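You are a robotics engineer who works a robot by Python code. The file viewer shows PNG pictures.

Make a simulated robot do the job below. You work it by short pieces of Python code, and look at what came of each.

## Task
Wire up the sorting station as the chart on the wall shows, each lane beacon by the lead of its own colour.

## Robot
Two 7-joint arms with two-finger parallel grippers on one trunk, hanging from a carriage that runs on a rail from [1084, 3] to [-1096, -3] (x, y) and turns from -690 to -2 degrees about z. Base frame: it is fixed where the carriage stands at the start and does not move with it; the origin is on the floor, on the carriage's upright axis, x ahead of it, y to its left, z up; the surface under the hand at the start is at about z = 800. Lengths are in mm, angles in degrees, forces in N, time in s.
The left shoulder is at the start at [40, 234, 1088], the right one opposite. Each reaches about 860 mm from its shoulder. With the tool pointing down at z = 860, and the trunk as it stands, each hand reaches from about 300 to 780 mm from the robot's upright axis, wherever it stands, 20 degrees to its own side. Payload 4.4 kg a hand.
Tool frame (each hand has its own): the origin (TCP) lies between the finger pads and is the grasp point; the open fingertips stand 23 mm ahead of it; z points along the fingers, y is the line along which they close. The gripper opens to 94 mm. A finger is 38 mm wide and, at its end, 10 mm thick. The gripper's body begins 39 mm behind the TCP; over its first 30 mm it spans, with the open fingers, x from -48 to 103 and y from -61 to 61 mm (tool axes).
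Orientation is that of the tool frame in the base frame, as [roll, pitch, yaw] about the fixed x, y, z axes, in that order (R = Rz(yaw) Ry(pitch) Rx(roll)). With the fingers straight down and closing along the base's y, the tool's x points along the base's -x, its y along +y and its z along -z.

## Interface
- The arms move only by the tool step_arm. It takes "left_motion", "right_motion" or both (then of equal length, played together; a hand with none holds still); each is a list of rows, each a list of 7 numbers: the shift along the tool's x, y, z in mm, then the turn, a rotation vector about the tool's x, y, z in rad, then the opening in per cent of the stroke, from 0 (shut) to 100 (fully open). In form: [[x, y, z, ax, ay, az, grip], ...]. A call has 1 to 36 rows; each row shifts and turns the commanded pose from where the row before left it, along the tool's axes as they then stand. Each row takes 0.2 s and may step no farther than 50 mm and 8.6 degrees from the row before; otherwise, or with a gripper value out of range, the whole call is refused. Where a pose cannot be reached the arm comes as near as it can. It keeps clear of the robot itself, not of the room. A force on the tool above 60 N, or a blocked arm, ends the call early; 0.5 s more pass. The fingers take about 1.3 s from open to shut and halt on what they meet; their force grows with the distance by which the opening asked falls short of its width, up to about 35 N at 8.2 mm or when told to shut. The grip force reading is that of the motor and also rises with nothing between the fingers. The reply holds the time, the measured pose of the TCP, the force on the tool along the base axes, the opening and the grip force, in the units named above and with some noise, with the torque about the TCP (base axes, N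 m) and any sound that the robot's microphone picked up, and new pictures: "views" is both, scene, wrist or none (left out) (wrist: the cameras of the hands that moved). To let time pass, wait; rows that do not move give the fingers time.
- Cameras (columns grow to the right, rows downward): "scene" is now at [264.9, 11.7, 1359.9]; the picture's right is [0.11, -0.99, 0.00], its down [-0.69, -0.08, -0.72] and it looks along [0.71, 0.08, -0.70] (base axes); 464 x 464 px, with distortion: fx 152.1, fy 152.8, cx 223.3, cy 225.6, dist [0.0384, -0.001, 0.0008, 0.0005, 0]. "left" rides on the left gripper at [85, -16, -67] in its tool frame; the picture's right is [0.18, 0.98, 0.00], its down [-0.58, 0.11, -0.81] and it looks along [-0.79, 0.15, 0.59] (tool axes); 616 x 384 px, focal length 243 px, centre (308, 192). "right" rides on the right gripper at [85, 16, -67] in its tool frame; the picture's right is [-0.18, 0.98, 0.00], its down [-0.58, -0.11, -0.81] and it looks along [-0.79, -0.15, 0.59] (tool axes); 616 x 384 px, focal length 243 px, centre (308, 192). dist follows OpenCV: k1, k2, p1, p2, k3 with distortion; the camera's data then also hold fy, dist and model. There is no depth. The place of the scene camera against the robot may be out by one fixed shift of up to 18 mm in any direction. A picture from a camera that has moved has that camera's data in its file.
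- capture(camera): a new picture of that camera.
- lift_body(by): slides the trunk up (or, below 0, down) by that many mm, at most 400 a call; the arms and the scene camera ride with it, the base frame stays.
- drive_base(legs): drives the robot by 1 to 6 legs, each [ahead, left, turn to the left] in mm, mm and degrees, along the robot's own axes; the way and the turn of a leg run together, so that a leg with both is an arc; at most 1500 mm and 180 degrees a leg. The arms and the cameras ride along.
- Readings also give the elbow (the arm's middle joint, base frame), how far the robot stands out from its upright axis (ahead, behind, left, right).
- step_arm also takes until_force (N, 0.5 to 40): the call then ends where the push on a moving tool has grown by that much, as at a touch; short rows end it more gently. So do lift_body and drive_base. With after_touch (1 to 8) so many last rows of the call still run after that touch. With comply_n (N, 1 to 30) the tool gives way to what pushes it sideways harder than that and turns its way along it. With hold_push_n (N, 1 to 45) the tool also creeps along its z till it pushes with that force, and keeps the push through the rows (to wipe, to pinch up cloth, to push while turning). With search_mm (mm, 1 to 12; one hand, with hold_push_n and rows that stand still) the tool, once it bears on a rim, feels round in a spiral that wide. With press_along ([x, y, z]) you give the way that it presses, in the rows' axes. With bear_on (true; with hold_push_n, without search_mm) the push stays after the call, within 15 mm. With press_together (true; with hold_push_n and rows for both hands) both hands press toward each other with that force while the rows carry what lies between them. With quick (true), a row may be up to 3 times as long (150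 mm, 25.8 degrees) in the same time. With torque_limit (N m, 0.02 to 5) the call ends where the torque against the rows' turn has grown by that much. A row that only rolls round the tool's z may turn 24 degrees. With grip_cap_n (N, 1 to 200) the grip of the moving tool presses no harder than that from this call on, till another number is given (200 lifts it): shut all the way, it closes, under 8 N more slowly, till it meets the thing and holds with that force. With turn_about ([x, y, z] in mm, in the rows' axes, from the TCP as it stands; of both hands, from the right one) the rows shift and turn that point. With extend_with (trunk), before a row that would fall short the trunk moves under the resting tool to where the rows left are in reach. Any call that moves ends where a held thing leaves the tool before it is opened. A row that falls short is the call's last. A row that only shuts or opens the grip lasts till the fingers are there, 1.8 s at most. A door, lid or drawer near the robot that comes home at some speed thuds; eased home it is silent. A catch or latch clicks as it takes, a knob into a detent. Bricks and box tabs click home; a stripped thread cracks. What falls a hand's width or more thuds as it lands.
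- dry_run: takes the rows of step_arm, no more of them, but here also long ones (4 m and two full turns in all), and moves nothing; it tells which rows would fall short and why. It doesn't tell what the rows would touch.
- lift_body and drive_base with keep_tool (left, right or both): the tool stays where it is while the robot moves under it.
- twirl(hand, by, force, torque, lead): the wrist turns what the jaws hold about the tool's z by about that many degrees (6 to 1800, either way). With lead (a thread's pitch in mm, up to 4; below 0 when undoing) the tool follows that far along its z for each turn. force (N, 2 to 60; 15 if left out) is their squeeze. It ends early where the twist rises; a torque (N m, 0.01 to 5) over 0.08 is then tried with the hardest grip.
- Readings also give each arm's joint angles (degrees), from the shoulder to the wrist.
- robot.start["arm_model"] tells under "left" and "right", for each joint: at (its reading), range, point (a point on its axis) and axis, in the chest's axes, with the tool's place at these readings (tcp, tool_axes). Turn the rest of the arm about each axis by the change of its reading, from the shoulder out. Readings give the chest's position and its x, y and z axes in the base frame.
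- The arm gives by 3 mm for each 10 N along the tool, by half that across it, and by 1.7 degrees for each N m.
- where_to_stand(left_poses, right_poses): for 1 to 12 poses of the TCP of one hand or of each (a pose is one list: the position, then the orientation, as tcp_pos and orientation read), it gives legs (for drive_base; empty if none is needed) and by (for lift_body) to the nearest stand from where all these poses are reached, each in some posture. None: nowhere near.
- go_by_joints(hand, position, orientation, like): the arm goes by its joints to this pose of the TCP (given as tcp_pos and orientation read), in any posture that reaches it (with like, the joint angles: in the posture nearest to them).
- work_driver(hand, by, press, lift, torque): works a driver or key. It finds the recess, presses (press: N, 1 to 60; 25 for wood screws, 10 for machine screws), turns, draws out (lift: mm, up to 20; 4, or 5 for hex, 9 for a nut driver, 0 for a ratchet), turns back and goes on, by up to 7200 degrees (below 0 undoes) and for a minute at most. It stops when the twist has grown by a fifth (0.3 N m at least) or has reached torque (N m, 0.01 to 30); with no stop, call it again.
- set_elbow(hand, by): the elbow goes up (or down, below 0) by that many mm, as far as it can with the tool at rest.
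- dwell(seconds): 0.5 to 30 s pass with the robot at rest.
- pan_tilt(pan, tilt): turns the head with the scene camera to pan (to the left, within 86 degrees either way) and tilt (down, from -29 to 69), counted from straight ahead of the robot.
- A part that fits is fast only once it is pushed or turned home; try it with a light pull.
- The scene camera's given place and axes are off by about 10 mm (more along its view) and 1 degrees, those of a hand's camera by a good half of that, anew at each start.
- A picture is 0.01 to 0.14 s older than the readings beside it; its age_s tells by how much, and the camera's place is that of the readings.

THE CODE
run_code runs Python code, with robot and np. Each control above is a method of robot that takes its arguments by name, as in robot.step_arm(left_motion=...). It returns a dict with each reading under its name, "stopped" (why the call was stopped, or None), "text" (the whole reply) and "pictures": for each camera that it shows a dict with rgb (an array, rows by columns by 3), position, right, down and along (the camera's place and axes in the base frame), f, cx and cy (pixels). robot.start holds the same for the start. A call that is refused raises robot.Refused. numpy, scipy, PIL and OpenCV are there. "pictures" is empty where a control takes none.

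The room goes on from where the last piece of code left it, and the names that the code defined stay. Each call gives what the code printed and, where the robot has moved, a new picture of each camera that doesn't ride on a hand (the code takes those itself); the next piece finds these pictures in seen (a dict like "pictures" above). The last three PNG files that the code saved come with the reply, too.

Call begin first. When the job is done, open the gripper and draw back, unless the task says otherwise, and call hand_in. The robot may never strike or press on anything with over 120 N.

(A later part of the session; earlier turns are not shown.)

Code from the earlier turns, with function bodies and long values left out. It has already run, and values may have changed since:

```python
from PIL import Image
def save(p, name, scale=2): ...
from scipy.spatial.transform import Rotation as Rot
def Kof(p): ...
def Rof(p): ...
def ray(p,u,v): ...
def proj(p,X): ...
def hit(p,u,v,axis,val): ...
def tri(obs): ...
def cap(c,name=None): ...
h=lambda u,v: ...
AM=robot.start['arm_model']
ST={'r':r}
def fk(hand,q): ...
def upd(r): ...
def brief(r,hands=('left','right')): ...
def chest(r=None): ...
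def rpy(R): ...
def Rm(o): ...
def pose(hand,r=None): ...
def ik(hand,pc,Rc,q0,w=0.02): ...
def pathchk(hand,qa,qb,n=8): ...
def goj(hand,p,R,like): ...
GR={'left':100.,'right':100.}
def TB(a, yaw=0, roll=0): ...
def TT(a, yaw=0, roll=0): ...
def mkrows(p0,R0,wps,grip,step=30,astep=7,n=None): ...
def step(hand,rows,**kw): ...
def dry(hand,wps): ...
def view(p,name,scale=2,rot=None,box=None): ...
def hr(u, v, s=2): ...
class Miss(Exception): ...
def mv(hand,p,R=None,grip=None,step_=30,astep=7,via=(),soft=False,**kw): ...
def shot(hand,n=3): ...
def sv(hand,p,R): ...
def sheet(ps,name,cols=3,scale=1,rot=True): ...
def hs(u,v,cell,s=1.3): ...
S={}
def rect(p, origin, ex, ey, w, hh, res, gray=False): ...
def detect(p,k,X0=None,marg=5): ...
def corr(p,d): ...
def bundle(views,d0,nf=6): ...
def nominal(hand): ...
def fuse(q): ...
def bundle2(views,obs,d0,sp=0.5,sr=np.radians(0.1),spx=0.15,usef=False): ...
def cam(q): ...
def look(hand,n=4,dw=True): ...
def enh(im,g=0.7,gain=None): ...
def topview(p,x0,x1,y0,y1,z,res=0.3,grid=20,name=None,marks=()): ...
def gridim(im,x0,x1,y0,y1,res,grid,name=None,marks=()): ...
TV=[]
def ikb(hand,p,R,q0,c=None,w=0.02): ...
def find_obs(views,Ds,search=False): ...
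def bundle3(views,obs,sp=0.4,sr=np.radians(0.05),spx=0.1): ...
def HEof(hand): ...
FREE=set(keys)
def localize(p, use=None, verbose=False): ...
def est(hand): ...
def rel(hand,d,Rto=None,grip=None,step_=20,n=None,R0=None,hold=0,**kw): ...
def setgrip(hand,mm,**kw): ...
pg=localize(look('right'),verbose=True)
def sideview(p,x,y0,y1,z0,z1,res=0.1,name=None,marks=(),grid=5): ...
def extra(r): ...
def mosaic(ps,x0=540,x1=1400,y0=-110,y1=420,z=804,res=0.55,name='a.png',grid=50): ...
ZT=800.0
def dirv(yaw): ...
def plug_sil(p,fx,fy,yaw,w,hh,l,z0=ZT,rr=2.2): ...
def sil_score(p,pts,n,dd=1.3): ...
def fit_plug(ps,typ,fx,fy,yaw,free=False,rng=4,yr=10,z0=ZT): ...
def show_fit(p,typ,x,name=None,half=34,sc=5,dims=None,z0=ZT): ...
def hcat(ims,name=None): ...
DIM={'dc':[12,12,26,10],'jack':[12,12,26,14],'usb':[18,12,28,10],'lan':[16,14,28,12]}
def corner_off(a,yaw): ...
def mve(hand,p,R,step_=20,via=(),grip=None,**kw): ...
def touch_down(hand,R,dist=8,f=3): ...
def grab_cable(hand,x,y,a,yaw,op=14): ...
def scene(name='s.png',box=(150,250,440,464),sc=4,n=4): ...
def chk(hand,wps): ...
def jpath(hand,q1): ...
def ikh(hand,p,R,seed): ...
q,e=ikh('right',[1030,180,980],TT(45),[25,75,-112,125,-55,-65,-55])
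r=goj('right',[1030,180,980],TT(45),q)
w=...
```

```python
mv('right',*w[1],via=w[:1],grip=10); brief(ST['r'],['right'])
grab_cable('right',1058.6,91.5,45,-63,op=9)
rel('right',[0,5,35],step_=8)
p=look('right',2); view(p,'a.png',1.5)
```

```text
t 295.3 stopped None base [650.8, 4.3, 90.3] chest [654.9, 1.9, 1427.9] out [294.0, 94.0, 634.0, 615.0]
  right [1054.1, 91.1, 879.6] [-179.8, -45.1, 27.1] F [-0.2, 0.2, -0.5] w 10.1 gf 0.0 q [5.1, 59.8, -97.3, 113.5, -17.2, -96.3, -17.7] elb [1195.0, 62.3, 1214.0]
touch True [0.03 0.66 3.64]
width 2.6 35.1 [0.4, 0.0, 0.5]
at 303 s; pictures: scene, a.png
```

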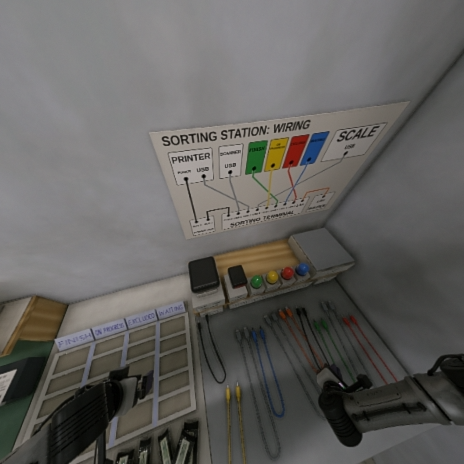

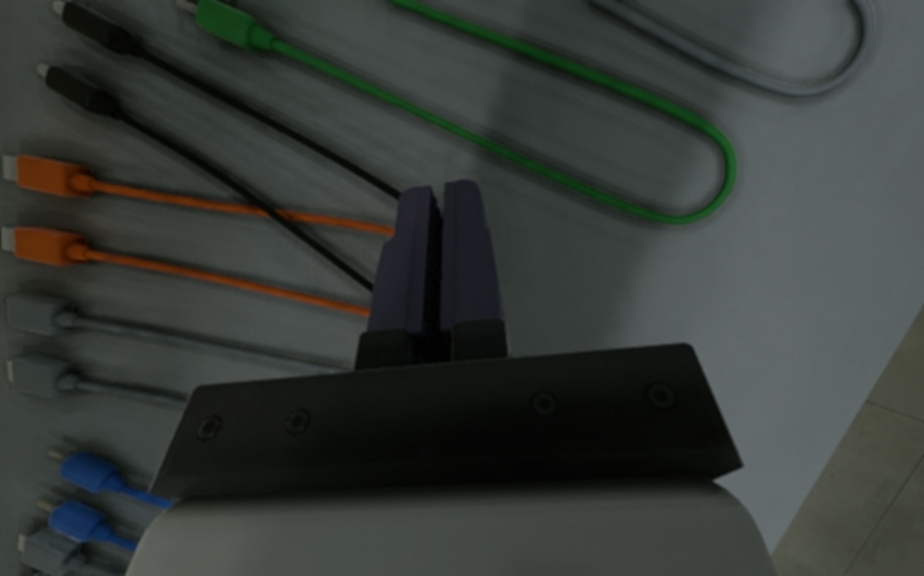

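```python
w=[([430,200,1000],TB(20,-50)),([440,170,930],TB(30,-85))]; chk('left',w); mv('left',*w[1],via=w[:1]); brief(ST['r'],['left'])
mv('right',[1065,140,940],step_=10)
a1=look('left',2)
r=upd(robot.lift_body(by=150)); brief(r)
a2=look('left',2); sheet([a1,a2],'a.png',2,1.2)
```

```text
t 305.8 stopped None base [650.8, 4.3, 90.3] chest [653.3, 2.7, 1426.4] out [287.0, 94.0, 629.0, 612.0]
  left [439.3, 171.6, 931.1] [179.9, 30.3, -174.8] F [-0.3, 0.0, 1.0] w 94.0 gf 0.0 q [20.8, 64.9, -92.0, 124.7, 26.7, -31.2, -8.7] elb [93.0, 104.2, 1253.6]
t 311.2 stopped None base [650.8, 4.3, 90.3] chest [653.6, 2.1, 1576.7] out [287.0, 94.0, 629.0, 638.0]
  left [439.7, 169.8, 1079.6] [-180.0, 30.1, -174.7] F [0.3, 0.1, 1.1] w 94.0 gf 0.1 q [22.0, 64.8, -93.5, 124.6, 25.9, -31.0, -7.4] elb [91.0, 104.4, 1400.6]
  right [1064.8, 139.6, 1087.4] [-179.9, -45.1, 26.7] F [-0.1, -0.5, -0.4] w 2.8 gf 35.6 q [11.3, 67.0, -95.4, 124.4, -12.4, -98.2, -23.7] elb [1219.8, 78.7, 1402.6]
at 312 s; pictures: scene, a.png
```

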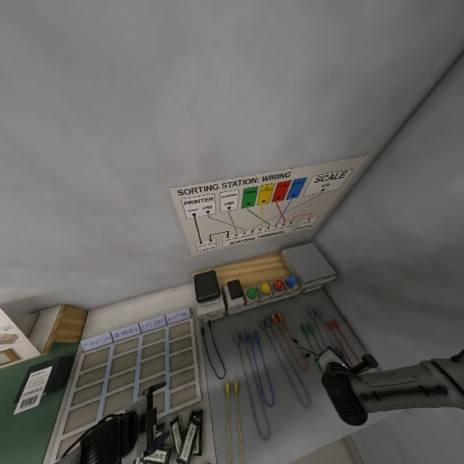

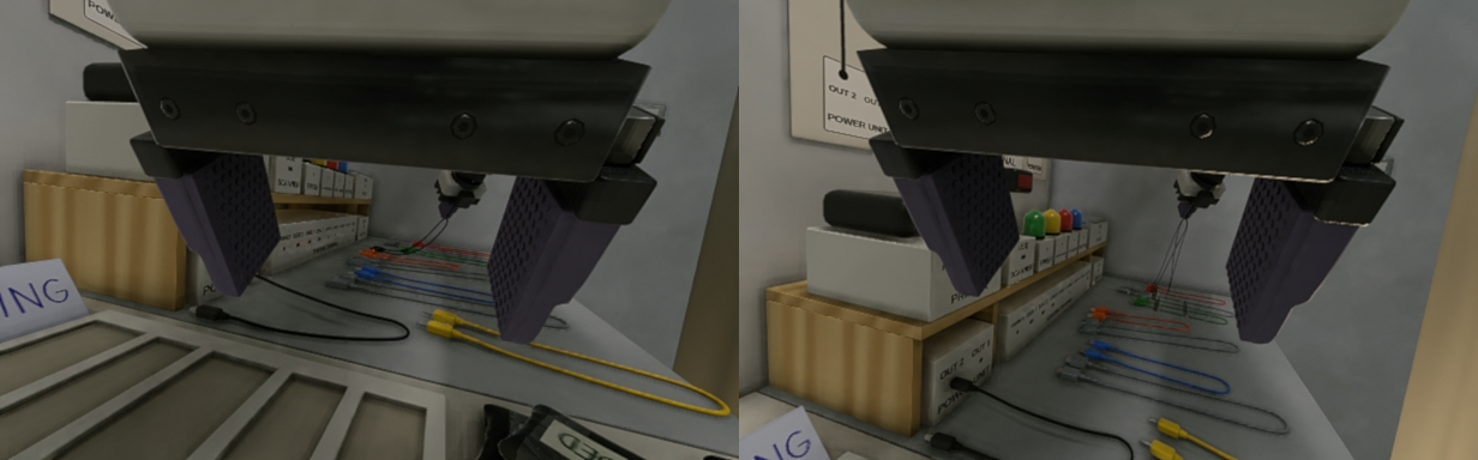

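```python
w=[([420,230,1000],TB(30,-85))]; chk('left',w); mv('left',*w[0])
w=[([1060,150,1115],TT(45,-63)),([900,230,1115],TT(45,-50)),([690,310,1115],TT(45,-50))]; chk('right',w)
mv('right',*w[2],via=w[:2],step_=15); upd(robot.dwell(seconds=2)); brief(ST['r'],['right'])
a1=look('left',3); view(a1,'a.png',2,180)
```

```text
t 325.9 stopped None base [650.8, 4.3, 90.3] chest [653.6, 2.1, 1576.3] out [339.0, 94.0, 605.0, 304.0]
  right [690.2, 309.7, 1117.9] [-179.9, -44.9, 40.2] F [0.6, 0.3, 0.5] w 2.8 gf 35.3 q [-4.2, -0.6, -52.0, 102.9, -49.5, -105.6, -89.6] elb [858.3, 34.5, 1203.2]
at 327 s; pictures: scene, a.png
```

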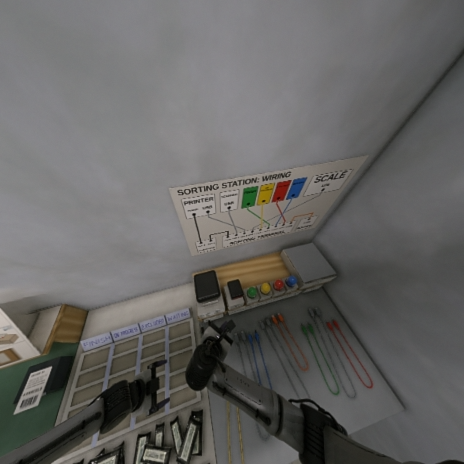

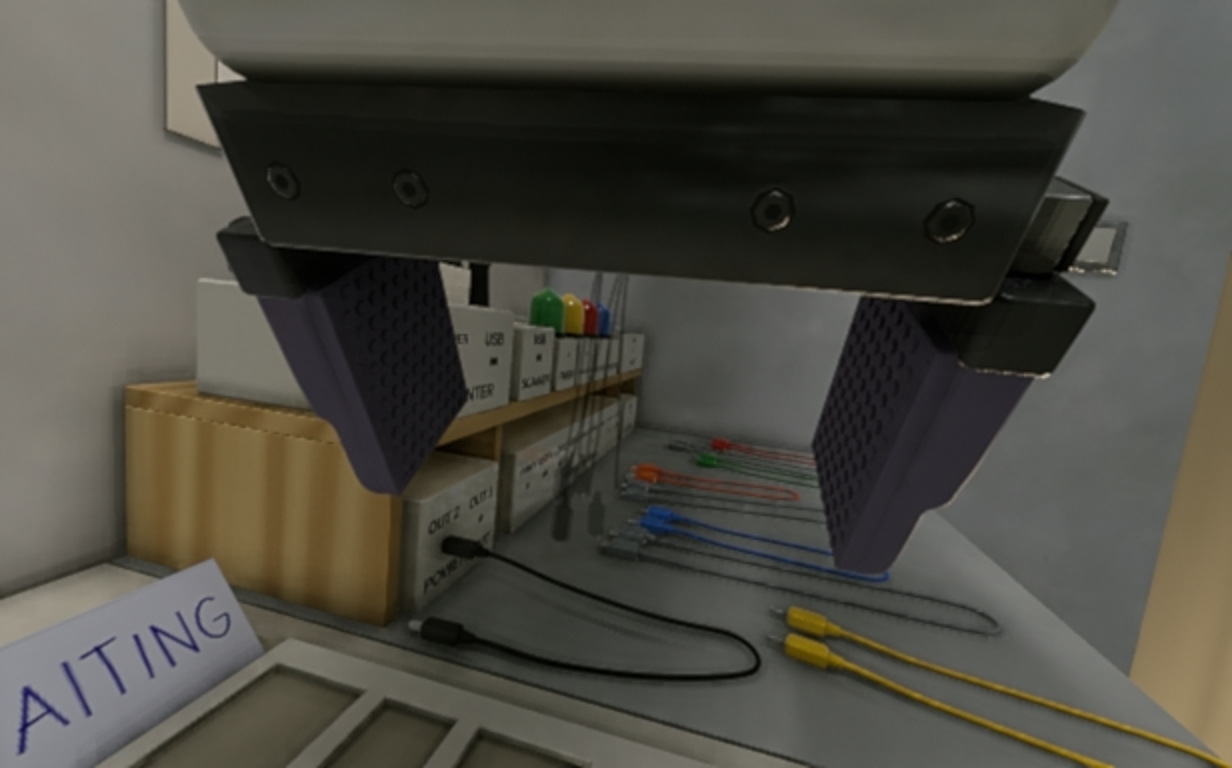

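```python
upd(robot.dwell(seconds=12))
ps=[]
for i in range(3):
    ps.append(look('left',1))
hcat([Image.fromarray(enh(p['rgb'][::-1,::-1][130:300,220:360])).resize((420,510),Image.BICUBIC) for p in ps],'a.png')
print(dry('right',[([690,310,1060],TT(45,-50)),([722,105,832],TT(45,-50))]))
```

```text
every row is in reach
at 346 s; pictures: scene, a.png
```

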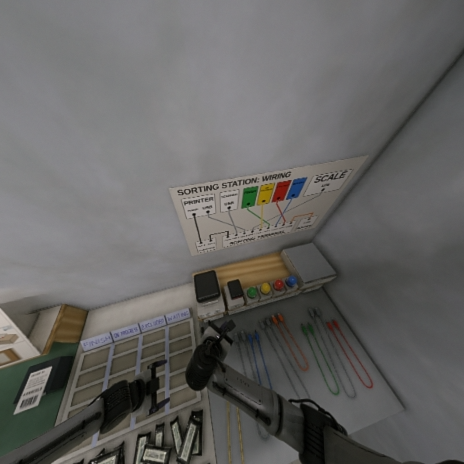

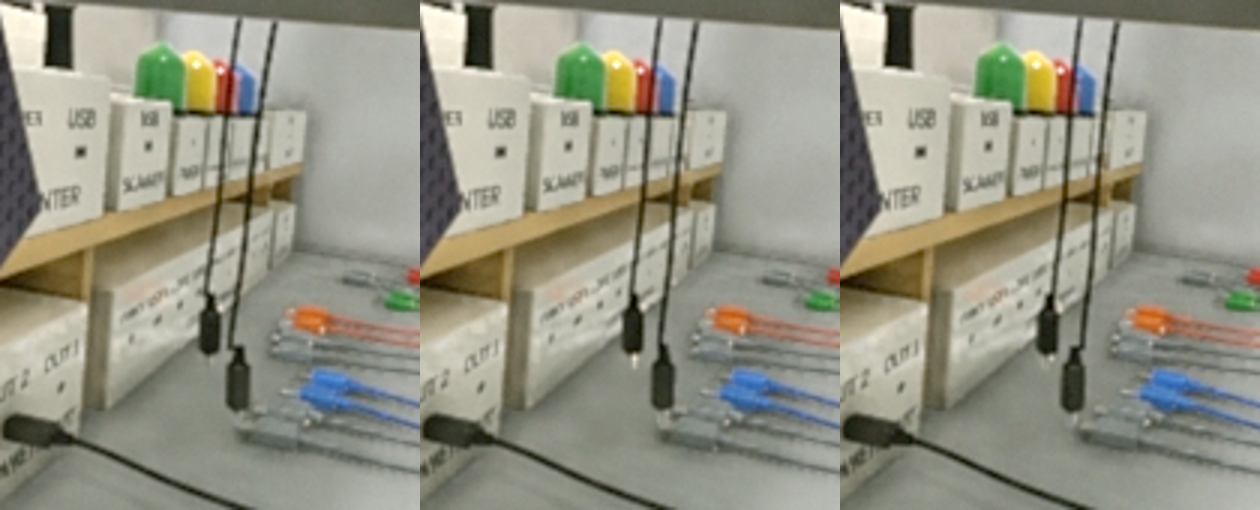

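```python
R_=TT(45,-50)
w=[([690,322,1098],R_),([692,300,1068],R_),([697,250,1025],R_),([722,105,836],R_)]; chk('right',w)
mv('right',*w[0],step_=3); mv('right',*w[2],via=[w[1]],step_=6); a1=look('left',1)
mv('right',*w[3],step_=10); a2=look('left',2); sheet([a1,a2],'a.png',2,1.2); brief(ST['r'],['right'])
```

```text
t 360.4 stopped None base [650.8, 4.3, 90.3] chest [654.8, 2.4, 1575.9] out [293.0, 108.0, 605.0, 298.0]
  right [721.7, 104.2, 837.1] [-179.6, -45.4, 39.5] F [0.5, -0.5, -0.3] w 2.4 gf 35.0 q [-13.8, -6.8, -52.4, 42.0, -63.8, -72.5, -36.6] elb [820.4, -28.4, 1213.0]
at 360 s; pictures: scene, a.png
```

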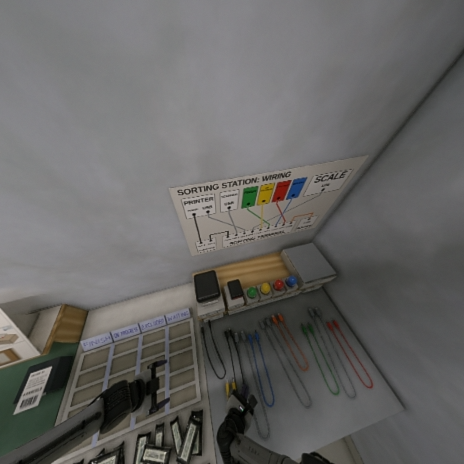

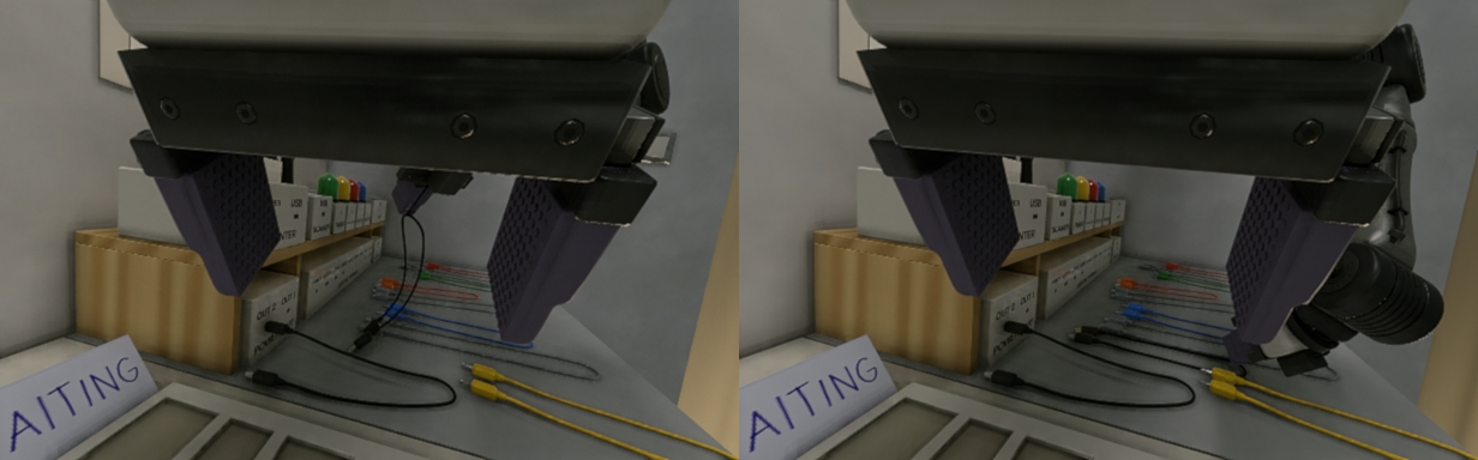

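```python
setgrip('right',14); rel('right',[0,0,70])
MS=[]
for x,y in [(720,230),(830,50)]:
    w=[([x,y,960],TT(50))]; chk('right',w); mv('right',*w[0],grip=100); MS.append(look('right',2)); brief(ST['r'],['right'])
mosaic(MS,560,1000,-10,410,res=0.5)
```

```text
t 364.9 stopped None base [650.8, 4.3, 90.3] chest [654.8, 2.4, 1575.9] out [293.0, 94.0, 605.0, 408.0]
  right [717.9, 230.9, 957.9] [-179.8, -49.8, 89.9] F [-0.6, 0.6, -1.0] w 93.6 gf 0.0 q [-10.7, 18.8, -63.6, 88.7, -57.3, -57.5, -86.2] elb [984.3, -8.9, 1216.3]
t 367.5 stopped None base [650.8, 4.3, 90.3] chest [652.9, 3.1, 1577.3] out [293.0, 167.0, 605.0, 501.0]
  right [832.3, 49.8, 959.7] [-180.0, -50.2, 90.1] F [-0.2, -0.3, 0.4] w 93.6 gf 0.0 q [-27.3, 34.1, -68.5, 92.6, -76.9, -62.6, -63.5] elb [1075.2, -91.9, 1279.5]
at 367 s; pictures: scene, a.png
```

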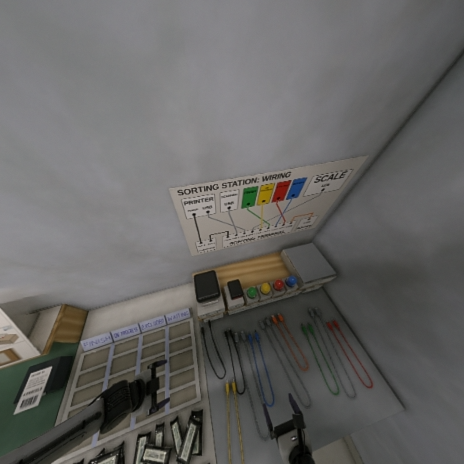

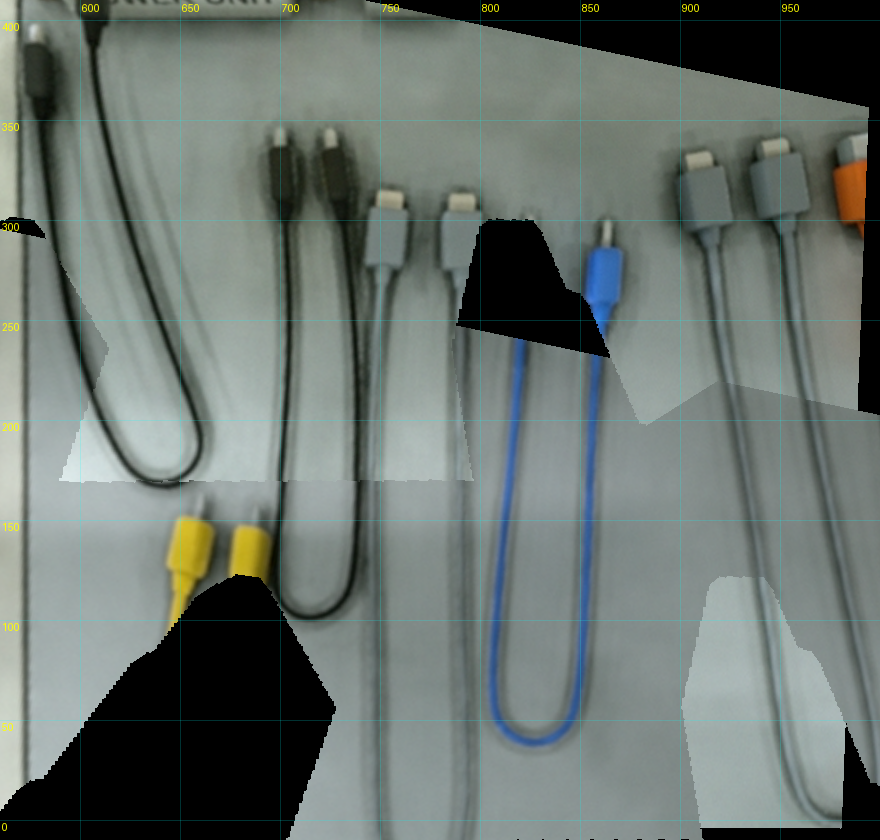

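```python
view(pg,'a.png',2,box=(60,0,260,260)); view(TV[0],'b.png',4,180,box=(416,124,616,264))
ZG=828.2   # TCP height at a=60 with fingertips just off the bench
HOLD={}
def hover(hand,typ,fx,fy,yaw,a=60,dz=32,via=(),op=None,name='a.png',rng=4,yr=10,step_=30):
    f,s=dirv(yaw); a_=np.radians(a); ahead=19*np.cos(a_)+23*np.sin(a_)+2.0
    tp=np.array([fx,fy,ZT-corner_off(a,yaw)[2]+dz])-f*ahead
    w=list(via)+[(tp,TT(a,yaw))]; chk(hand,w); mv(hand,*w[-1],via=w[:-1],grip=op or 45,step_=step_)
    p=localize(look(hand)); x,sc=fit_plug([p],typ,fx,fy,yaw,rng=rng,yr=yr); print('fit',x,round(sc,2),'nobs',p['nobs'])
    HOLD['hover']=(p,typ,x,a)
    if name: hcat([Image.fromarray(enh(p['rgb'])),show_fit(p,typ,x)],name)
    return x
def pick(hand,x=None,clear=10,lift=30,ds=0):
    p,typ,x0,a=HOLD['hover']; x=x0 if x is None else x
    f,s=dirv(x[2]); a_=np.radians(a); ahead=19*np.cos(a_)+23*np.sin(a_)+2.0; R=TT(a,x[2])
    zt=ZT-corner_off(a,x[2])[2]
    tp=np.array([x[0],x[1],zt])-f*ahead+s*ds
    setgrip(hand,DIM[typ][0]+clear)
    rows=mkrows(p['tcpv'],p['Rv'],[(tp+[0,0,18],R)],GR[hand],10); r=step(hand,rows)
    r=rel(hand,[0,0,-13],R0=R,n=4,until_force=4)
    if r['stopped']: print('early touch',est(hand)[0]-tp); raise Miss('early touch')
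    r=touch_down(hand,R,8); e=est(hand)[0]-tp; print('touch',bool(r['stopped']),e)
    if e[2]>2.2: raise Miss('touch too high')
    rel(hand,[0,0,0.3],R0=R); setgrip(hand,0)
    g=localize(look(hand)); wd=ST['r'][hand+'_width']; print('width',wd,ST['r'][hand+'_grip_force'],ST['r'][hand+'_force'],'tcp',g['tcpv']-tp)
    HOLD.update(typ=typ,a=a,R=R,g=g,ahead=ahead,dz=ZT+DIM[typ][1]/2-(zt+0.3))
    rel(hand,[0,0,lift],R0=R,step_=10)
    return g
```

```text
at 367 s; pictures: a.png, b.png
```

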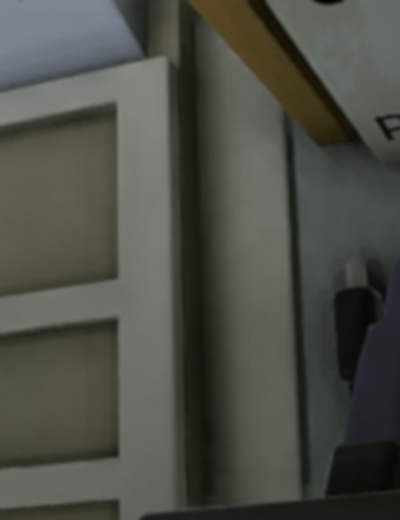

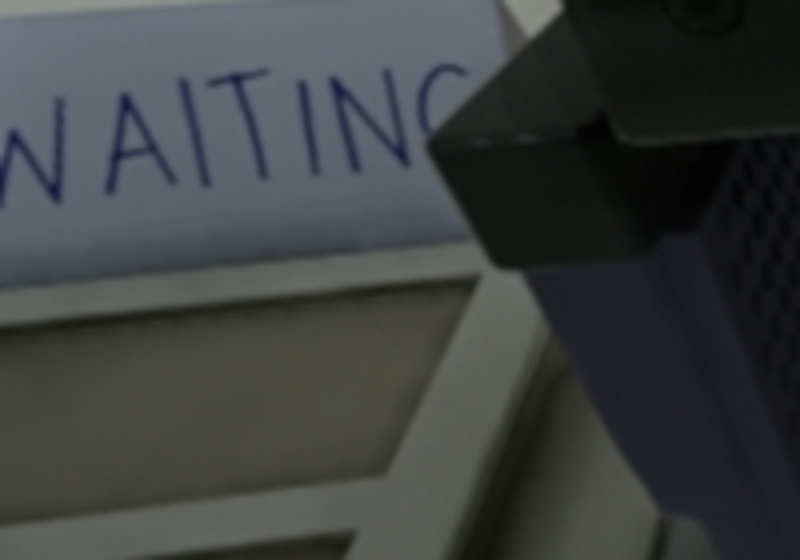

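```python
X,res=tri([(pg,60+117/2-.5,103/2-.5),(TV[0],496.3,193.5)]); print(X,res, hit(pg,60+167/2,58/2,2,X[2]), hit(pg,60+178/2,500/2,2,X[2]))
w=[([430,200,1100],TB(30,-85))]; mv('left',*w[0])
mv('right',[780,250,1060],TT(60)); r=upd(robot.lift_body(by=-150)); brief(r)
r=upd(robot.set_elbow(hand='right',by=80)); brief(r,['right'])
x=hover('right','dc',700,336,2)
```

```text
[509.3  437.47 805.19] [0.2, 0.2] [528.38 449.66 805.19] [529.51 305.07 805.19]
t 373.1 stopped None base [650.8, 4.3, 90.3] chest [653.7, 2.0, 1427.4] out [287.0, 94.0, 637.0, 484.0]
  left [430.8, 199.4, 949.7] [179.9, 30.0, -175.2] F [0.1, -0.9, 0.4] w 94.0 gf 0.1 q [29.7, 66.8, -96.2, 126.2, 34.4, -31.5, -11.9] elb [86.6, 122.4, 1271.7]
  right [779.8, 249.3, 910.0] [179.5, -59.8, 90.5] F [0.9, 0.0, -0.3] w 93.6 gf 0.0 q [-13.1, 31.6, -61.9, 110.0, -60.5, -62.8, -89.7] elb [1061.6, -16.4, 1098.7]
t 375.6 stopped None base [650.8, 4.3, 90.3] chest [654.2, 2.1, 1426.6] out [381.0, 94.0, 637.0, 401.0]
  right [780.2, 249.3, 909.6] [179.3, -59.9, 90.6] F [-0.3, -0.5, -0.1] w 93.6 gf 0.1 q [48.6, 17.0, -144.5, 110.0, -21.0, -108.7, -40.9] elb [979.4, 301.0, 1164.2]
fit [701.75 333.81   3.19] 0.87 nobs 1
at 377 s; pictures: scene, a.png
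```

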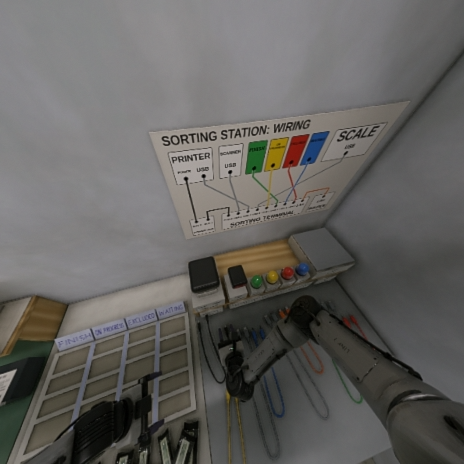

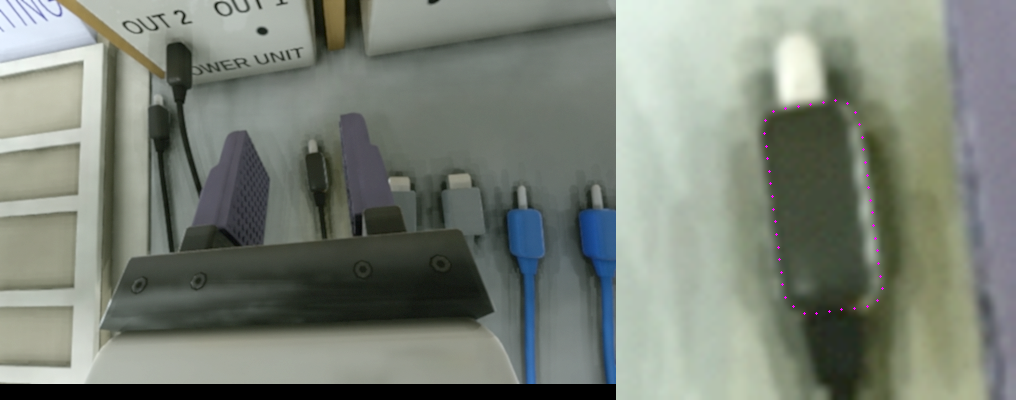

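```python
YAWF=0.17
def tip_target(sock,gap):
    typ=HOLD['typ']; return S[sock]-np.array([0,HOLD['ahead']+DIM[typ][3]+gap,HOLD['dz']])+HOLD.get('trim',np.zeros(3))
def servo(hand,tp,R,n=2,tol=0.35):
    for i in range(n+1):
        p=localize(look(hand)); e=tp-p['tcpv']
        if i==n or (np.abs(e[[0,2]]).max()<tol and abs(e[1])<1): break
        step(hand,mkrows(p['tcpv'],p['Rv'],[(tp,R)],GR[hand],8))
    print('servo err',e,'nobs',p['nobs'],'ang',np.degrees(Rot.from_matrix(p['Rv']@R.T).as_rotvec()),'F',ST['r'][hand+'_force'],'w',ST['r'][hand+'_width'])
    return p
def tipview(p,sock,res=0.08):
    s=S[sock]; return topview(p,s[0]-18,s[0]+18,s[1]-26,s[1]+8,s[2],res,5,marks=[s[:2]])
def approach(hand,sock,via=(),gap=4,name='a.png',step_=15):
    R=TT(HOLD['a'],YAWF); HOLD['Ri']=R; HOLD['sock']=sock; HOLD['trim']=np.zeros(3); tp=tip_target(sock,gap)
    w=[(np.array(v,float),R) if not isinstance(v,tuple) else v for v in via]+[(tp+[0,-14,3],R)]; chk(hand,w)
    mv(hand,*w[-1],via=w[:-1],step_=step_)
    mve(hand,tp+[0,-2,0],R,step_=6)
    p=servo(hand,tp,R); HOLD['pa']=p
    hcat([Image.fromarray(enh(p['rgb'])),tipview(p,sock)],name)
    return p
pick('right',clear=7,ds=-1.0)
p=approach('right','OUT1')
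```

```text
touch True [-0.06  0.54  0.02]
width 11.7 35.6 [0.9, -1.2, 0.0] tcp [0.19 0.59 0.02]
servo err [ 0.16 -0.16  0.08] nobs 1 ang [ 0.02 -0.12 -0.19] F [0.5, -0.1, -0.1] w 11.7
at 390 s; pictures: scene, a.png
```

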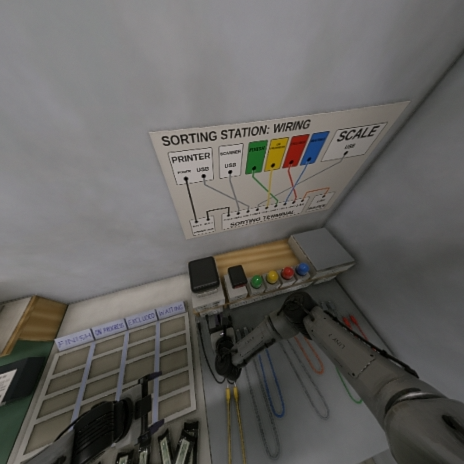

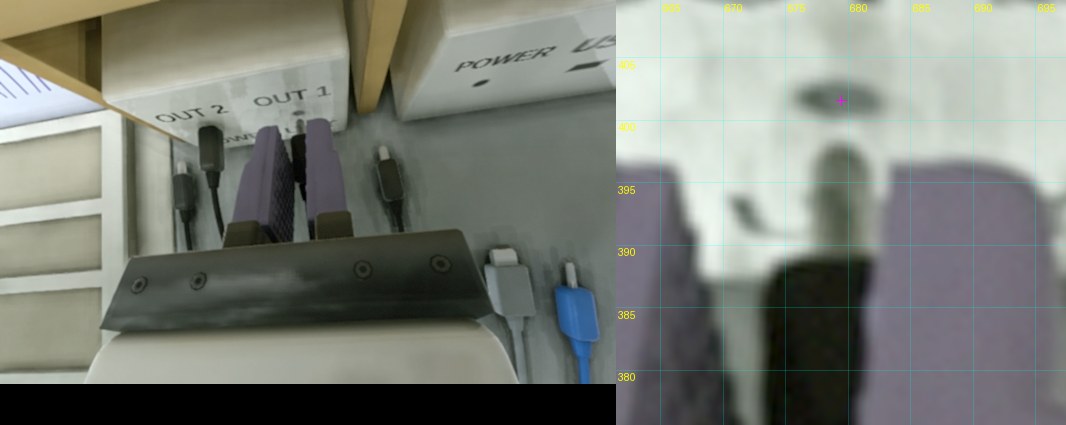

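```python
def depth(hand):
    return est(hand)[0][1]-tip_target(HOLD['sock'],0)[1]
def push(hand,fmax=24):
    R=HOLD['Ri']; L=DIM[HOLD['typ']][3]; snap=False
    r=rel(hand,[0,4+L-2,0],R0=R,n=int(4+L-2),until_force=6); snap|='heard' in r['text']
    d_=depth(hand); print('stage1',bool(r['stopped']),'depth',round(d_,1),ST['r'][hand+'_force'],[l for l in extra(r) if 'heard' in l])
    if d_<2.0: 
        print('did not enter'); return False
    for i in range(12):
        F=np.array(ST['r'][hand+'_force'])
        r=rel(hand,[np.clip(F[0]*0.1,-.3,.3),2.5,np.clip(F[2]*0.12,-.5,.5)],R0=R,n=2,hold=2); hd=[l for l in extra(r)]
        d_=depth(hand); F=ST['r'][hand+'_force']; print('  ',round(d_,1),F,hd)
        if snap and F[1]<-13: break
        snap|=any('heard' in l for l in hd)
        if F[1]<-fmax: break
    return snap
def release(hand,name='a.png',back=(0,-22,45),test=True):
    R=HOLD['Ri']; sock=HOLD['sock']; d0=depth(hand)
    for i in range(5):
        F=np.array(ST['r'][hand+'_force'])
        if F[1]>1.0: break
        rel(hand,[F[0]*.1,max(-6,(F[1]-2.5)/2.2),F[2]*.12],R0=R,n=2,hold=2); upd(robot.dwell(seconds=.5))
    print('pull test: F',ST['r'][hand+'_force'],'depth',round(d0,1),'->',round(depth(hand),1))
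    setgrip(hand,DIM[HOLD['typ']][0]+10); FREE.discard(sock)
    rel(hand,[0,-6,12],R0=R,step_=7); p=localize(look(hand))
    hcat([Image.fromarray(enh(p['rgb'])),tipview(p,sock,0.1)],name)
    rel(hand,back,R0=R,step_=15); print(ST['r'][hand+'_force'])
ok=push('right'); print(ok)
if ok: release('right')
```

```text
stage1 True depth 3.0 [-0.1, -2.6, 0.1] []
   3.1 [-0.5, -4.1, 1.4] []
   4.0 [-0.2, -6.8, 0.2] []
   5.1 [1.3, -9.8, 3.4] []
   8.7 [-0.9, -7.5, -0.1] ['heard: snap']
   10.0 [-1.2, -11.0, -0.6] []
   10.1 [0.8, -15.4, 2.0] []
True
pull test: F [-1.9, 2.9, -1.1] depth 10.1 -> 9.6
[0.2, -0.4, 0.3]
at 411 s; pictures: scene, a.png
```

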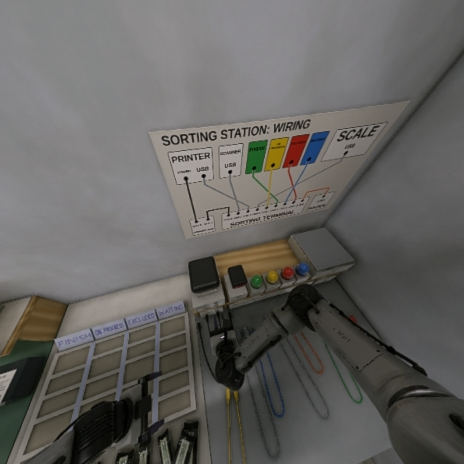

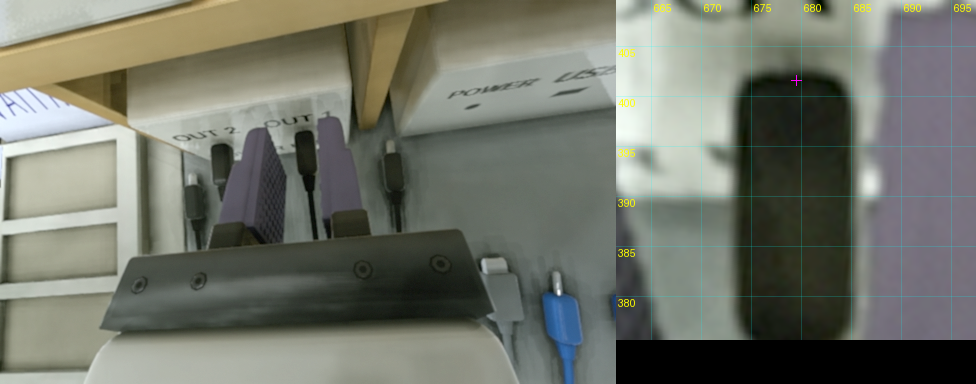

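```python
mv('right',[680,300,930],TT(55),grip=100); p=localize(look('right'))
hcat([Image.fromarray(enh(p['rgb'])),topview(p,560,800,270,420,806,0.35,20)],'a.png')
a1=look('left',2); view(a1,'b.png',1.5,180)
```

```text
at 413 s; pictures: scene, a.png, b.png
```

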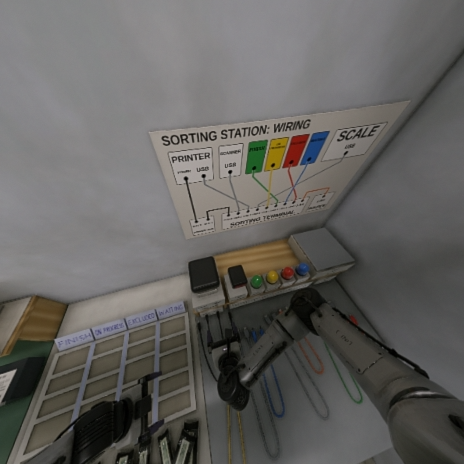

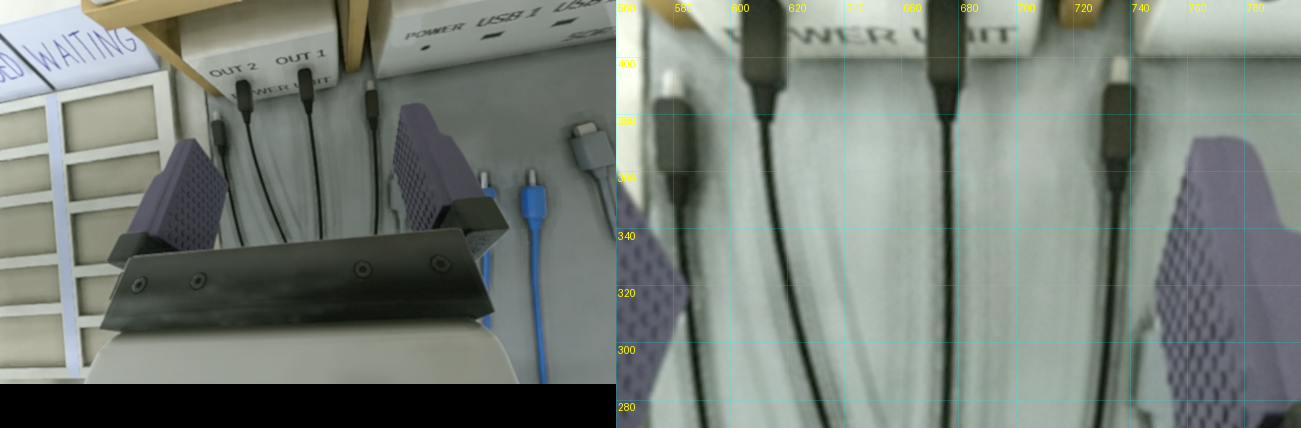

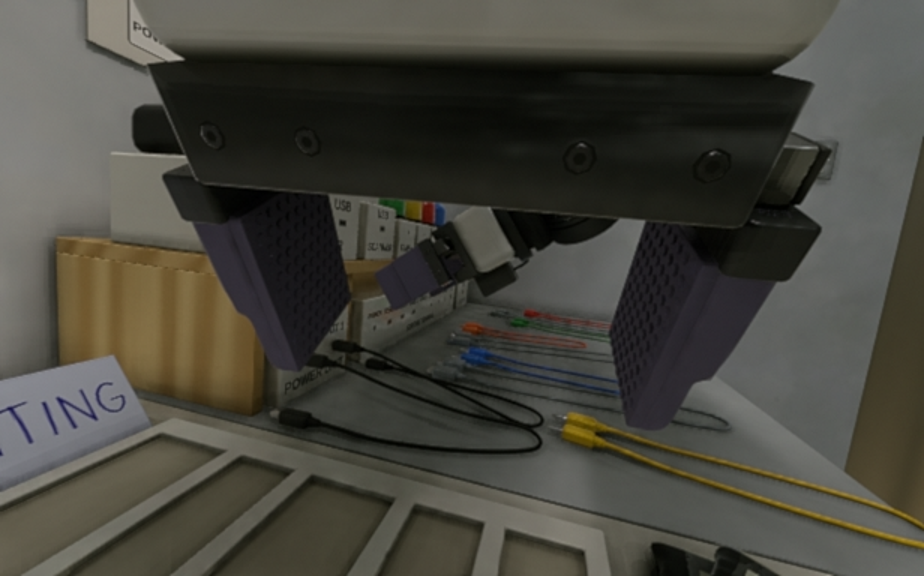

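```python
x=hover('right','dc',579,385.5,4,dz=40)
```

```text
fit [581.62 384.65   2.06] 0.8 nobs 0
at 415 s; pictures: scene, a.png
```

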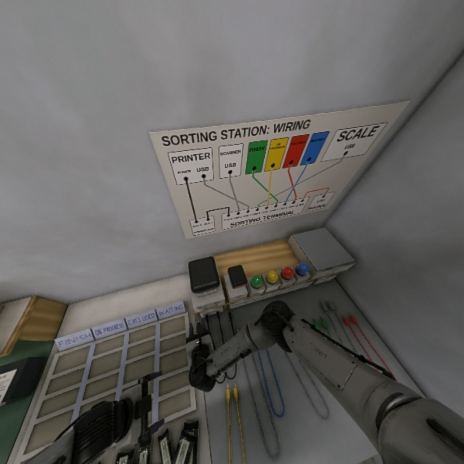

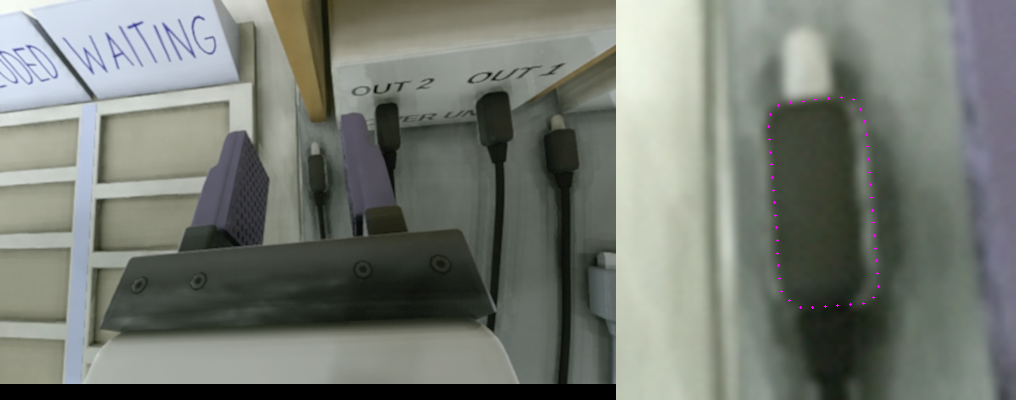

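```python
pick('right',clear=8,ds=-0.7)
p=approach('right','PPOW',via=[[582,325,900],[615,320,995]])
```

```text
touch True [-2.2  -1.36  0.51]
width 11.9 35.4 [0.2, -0.1, 1.0] tcp [-0.5   0.23  0.32]
servo err [-0.05 -0.42  0.17] nobs 3 ang [ 0.15 -0.24 -0.11] F [-0.8, 0.7, -0.5] w 11.9
at 431 s; pictures: scene, a.png
```

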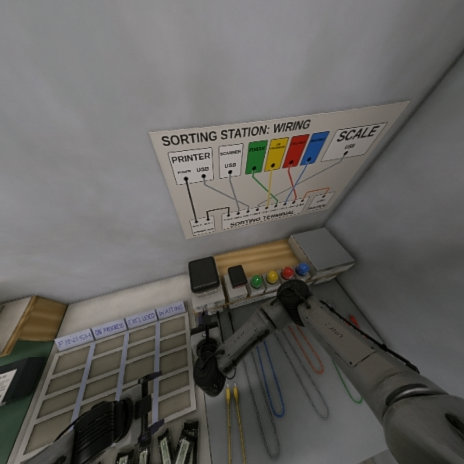

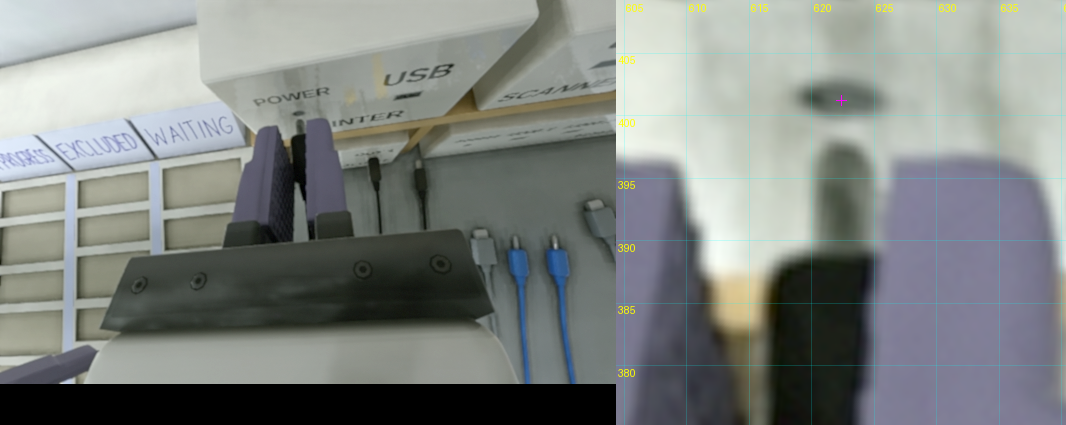

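```python
ok=push('right'); print(ok)
if ok: 
    release('right'); mv('right',[800,270,1040],TT(60)); a1=look('left',2); view(a1,'b.png',1.5,180)
```

```text
stage1 True depth 4.7 [-0.5, -1.7, 0.4] []
   4.2 [-1.5, -4.8, 0.4] []
   4.4 [-0.3, -7.6, 1.8] []
   5.7 [0.4, -10.6, 1.6] []
   9.6 [0.9, -9.0, 0.6] ['heard: snap']
   10.6 [2.1, -11.4, -1.5] []
   10.4 [1.1, -15.3, 0.0] []
True
pull test: F [-1.2, 3.1, -1.2] depth 10.4 -> 9.6
[0.1, 0.4, -0.3]
at 454 s; pictures: scene, a.png, b.png
```

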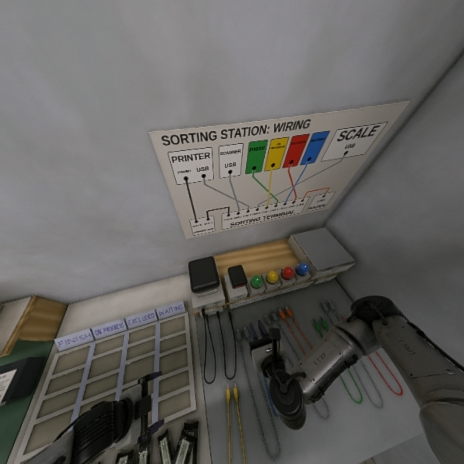

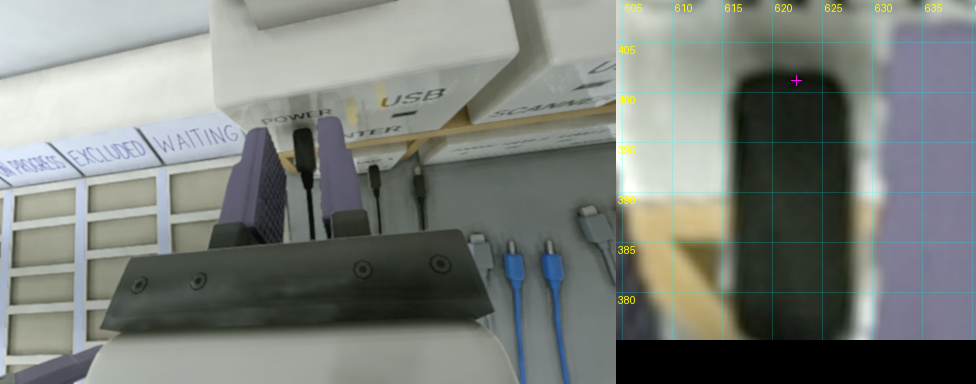

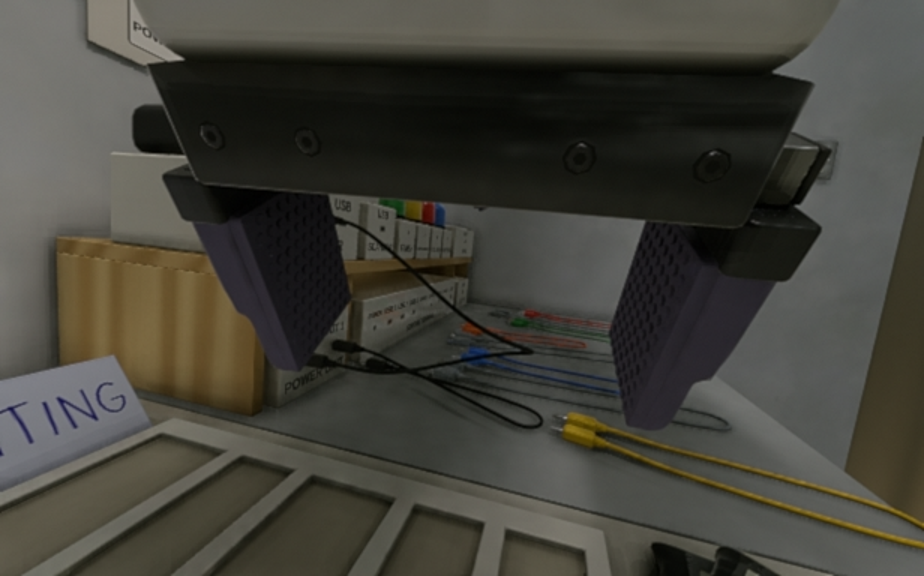

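```python
def smooth(hand,p1,R1=None,n=30):
    p0,R0=pose(hand); R1=R0 if R1 is None else R1; p1=np.array(p1,float); rv=Rot.from_matrix(R0.T@R1).as_rotvec()
    ss=[(s-np.sin(2*np.pi*s)/(2*np.pi)) for s in np.linspace(0,1,n+1)[1:]]
    wps=[(p0+(p1-p0)*s,R0@Rot.from_rotvec(rv*s).as_matrix()) for s in ss]
    rows=mkrows(p0,R0,wps,GR[hand],n=1)
    tx=robot.dry_run(**{hand+'_motion':rows})['text']
    if 'every row' not in tx: raise Miss(tx)
    r=step(hand,rows)
    if np.linalg.norm(pose(hand)[0]-p1)>6: print(r['text']); raise Miss('smooth')
    return r
def go(hand,*w,**kw):
    w=[(np.array(p,float),R) for p,R in w]; chk(hand,w); return mv(hand,*w[-1],via=w[:-1],**kw)
def hover_loop(x,y,yaw,a=45,z=885,via=(),name='a.png',hand='right'):
    f,s=dirv(yaw)
    go(hand,*via,(np.array([x,y,z])-f*5,TT(a,yaw)),grip=100); p=look(hand)
    hcat([Image.fromarray(enh(p['rgb'])),topview(p,x-50,x+50,y-40,y+60,802,0.26,10)],name); brief(ST['r'],[hand])
for yw in (-90,-75):
    print(yw,dry('right',[([830,100,950],TT(45,-30)),([823,38,885],TT(45,yw)),([823,38,830],TT(45,yw)),([830,170,960],TT(45,yw)),([1085,320,960],TT(45,yw)),([1085,90,835],TT(45,yw))]))
```

```text
-90 every row is in reach
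-75 every row is in reach
at 454 s; pictures: scene
```

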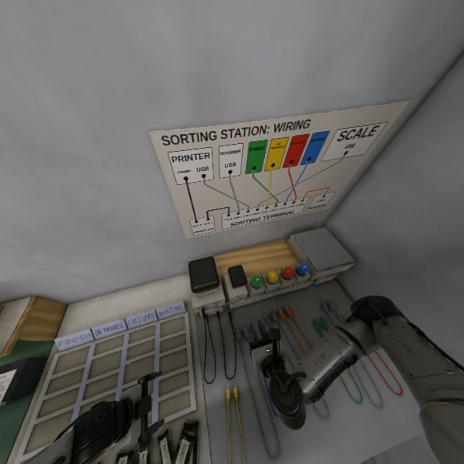

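```python
hover_loop(828,38,-90,via=[([850,120,980],TT(45,-30))])
```

```text
t 458.2 stopped None base [650.8, 4.3, 90.3] chest [653.6, 2.0, 1426.9] out [287.0, 277.0, 637.0, 315.0]
  right [822.8, 39.5, 884.6] [179.8, -44.8, 0.0] F [-0.6, 0.6, 0.9] w 93.8 gf 0.0 q [-42.5, 4.1, -35.4, 108.0, -56.2, -100.2, -49.6] elb [896.7, -191.6, 1131.7]
at 458 s; pictures: scene, a.png
```

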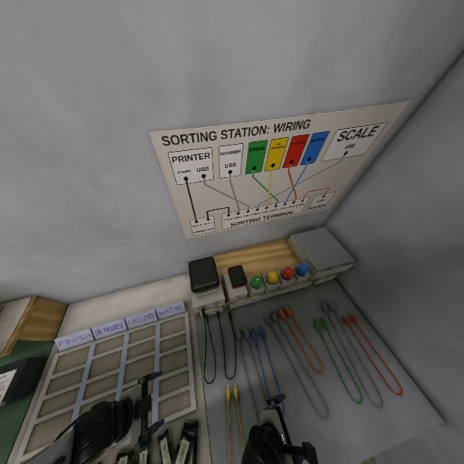

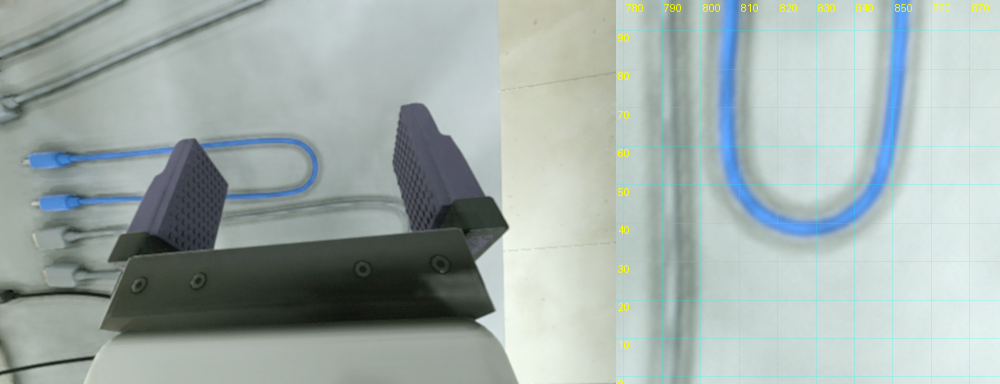

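```python
def trunk_to(z):
    dz=z-ST['r']['chest position'][2]
    if abs(dz)>5: upd(robot.lift_body(by=float(dz)))
def carry(x,ytip,Lh,yaw=-90,a=45,ylift=None):
    p0,R0=pose('right')
    ztop=ZT+30+Lh+32
    smooth('right',[p0[0]+3,p0[1]+90,ztop-175],n=18); trunk_to(1602); print('w',ST['r']['right_width'])
    smooth('right',[x-3,ytip-12,ztop],TT(a,yaw),n=35); upd(robot.dwell(seconds=4))
    print(ST['r']['right_joint angles'],ST['r']['right_width'])
grab_cable('right',827.5,38.7,45,-90)
carry(1086,350,264)
a1=look('left',1); a2=look('right',1); sheet([a1,a2],'a.png',2,1.2)
```

```text
touch True [-0.93 -0.18  0.75]
width 2.1 34.8 [0.6, -0.1, 0.5]
w 2.0
[-10.1, 9.6, 5.2, 106.1, -34.5, -93.6, -96.1] 2.0
at 485 s; pictures: scene, a.png
```

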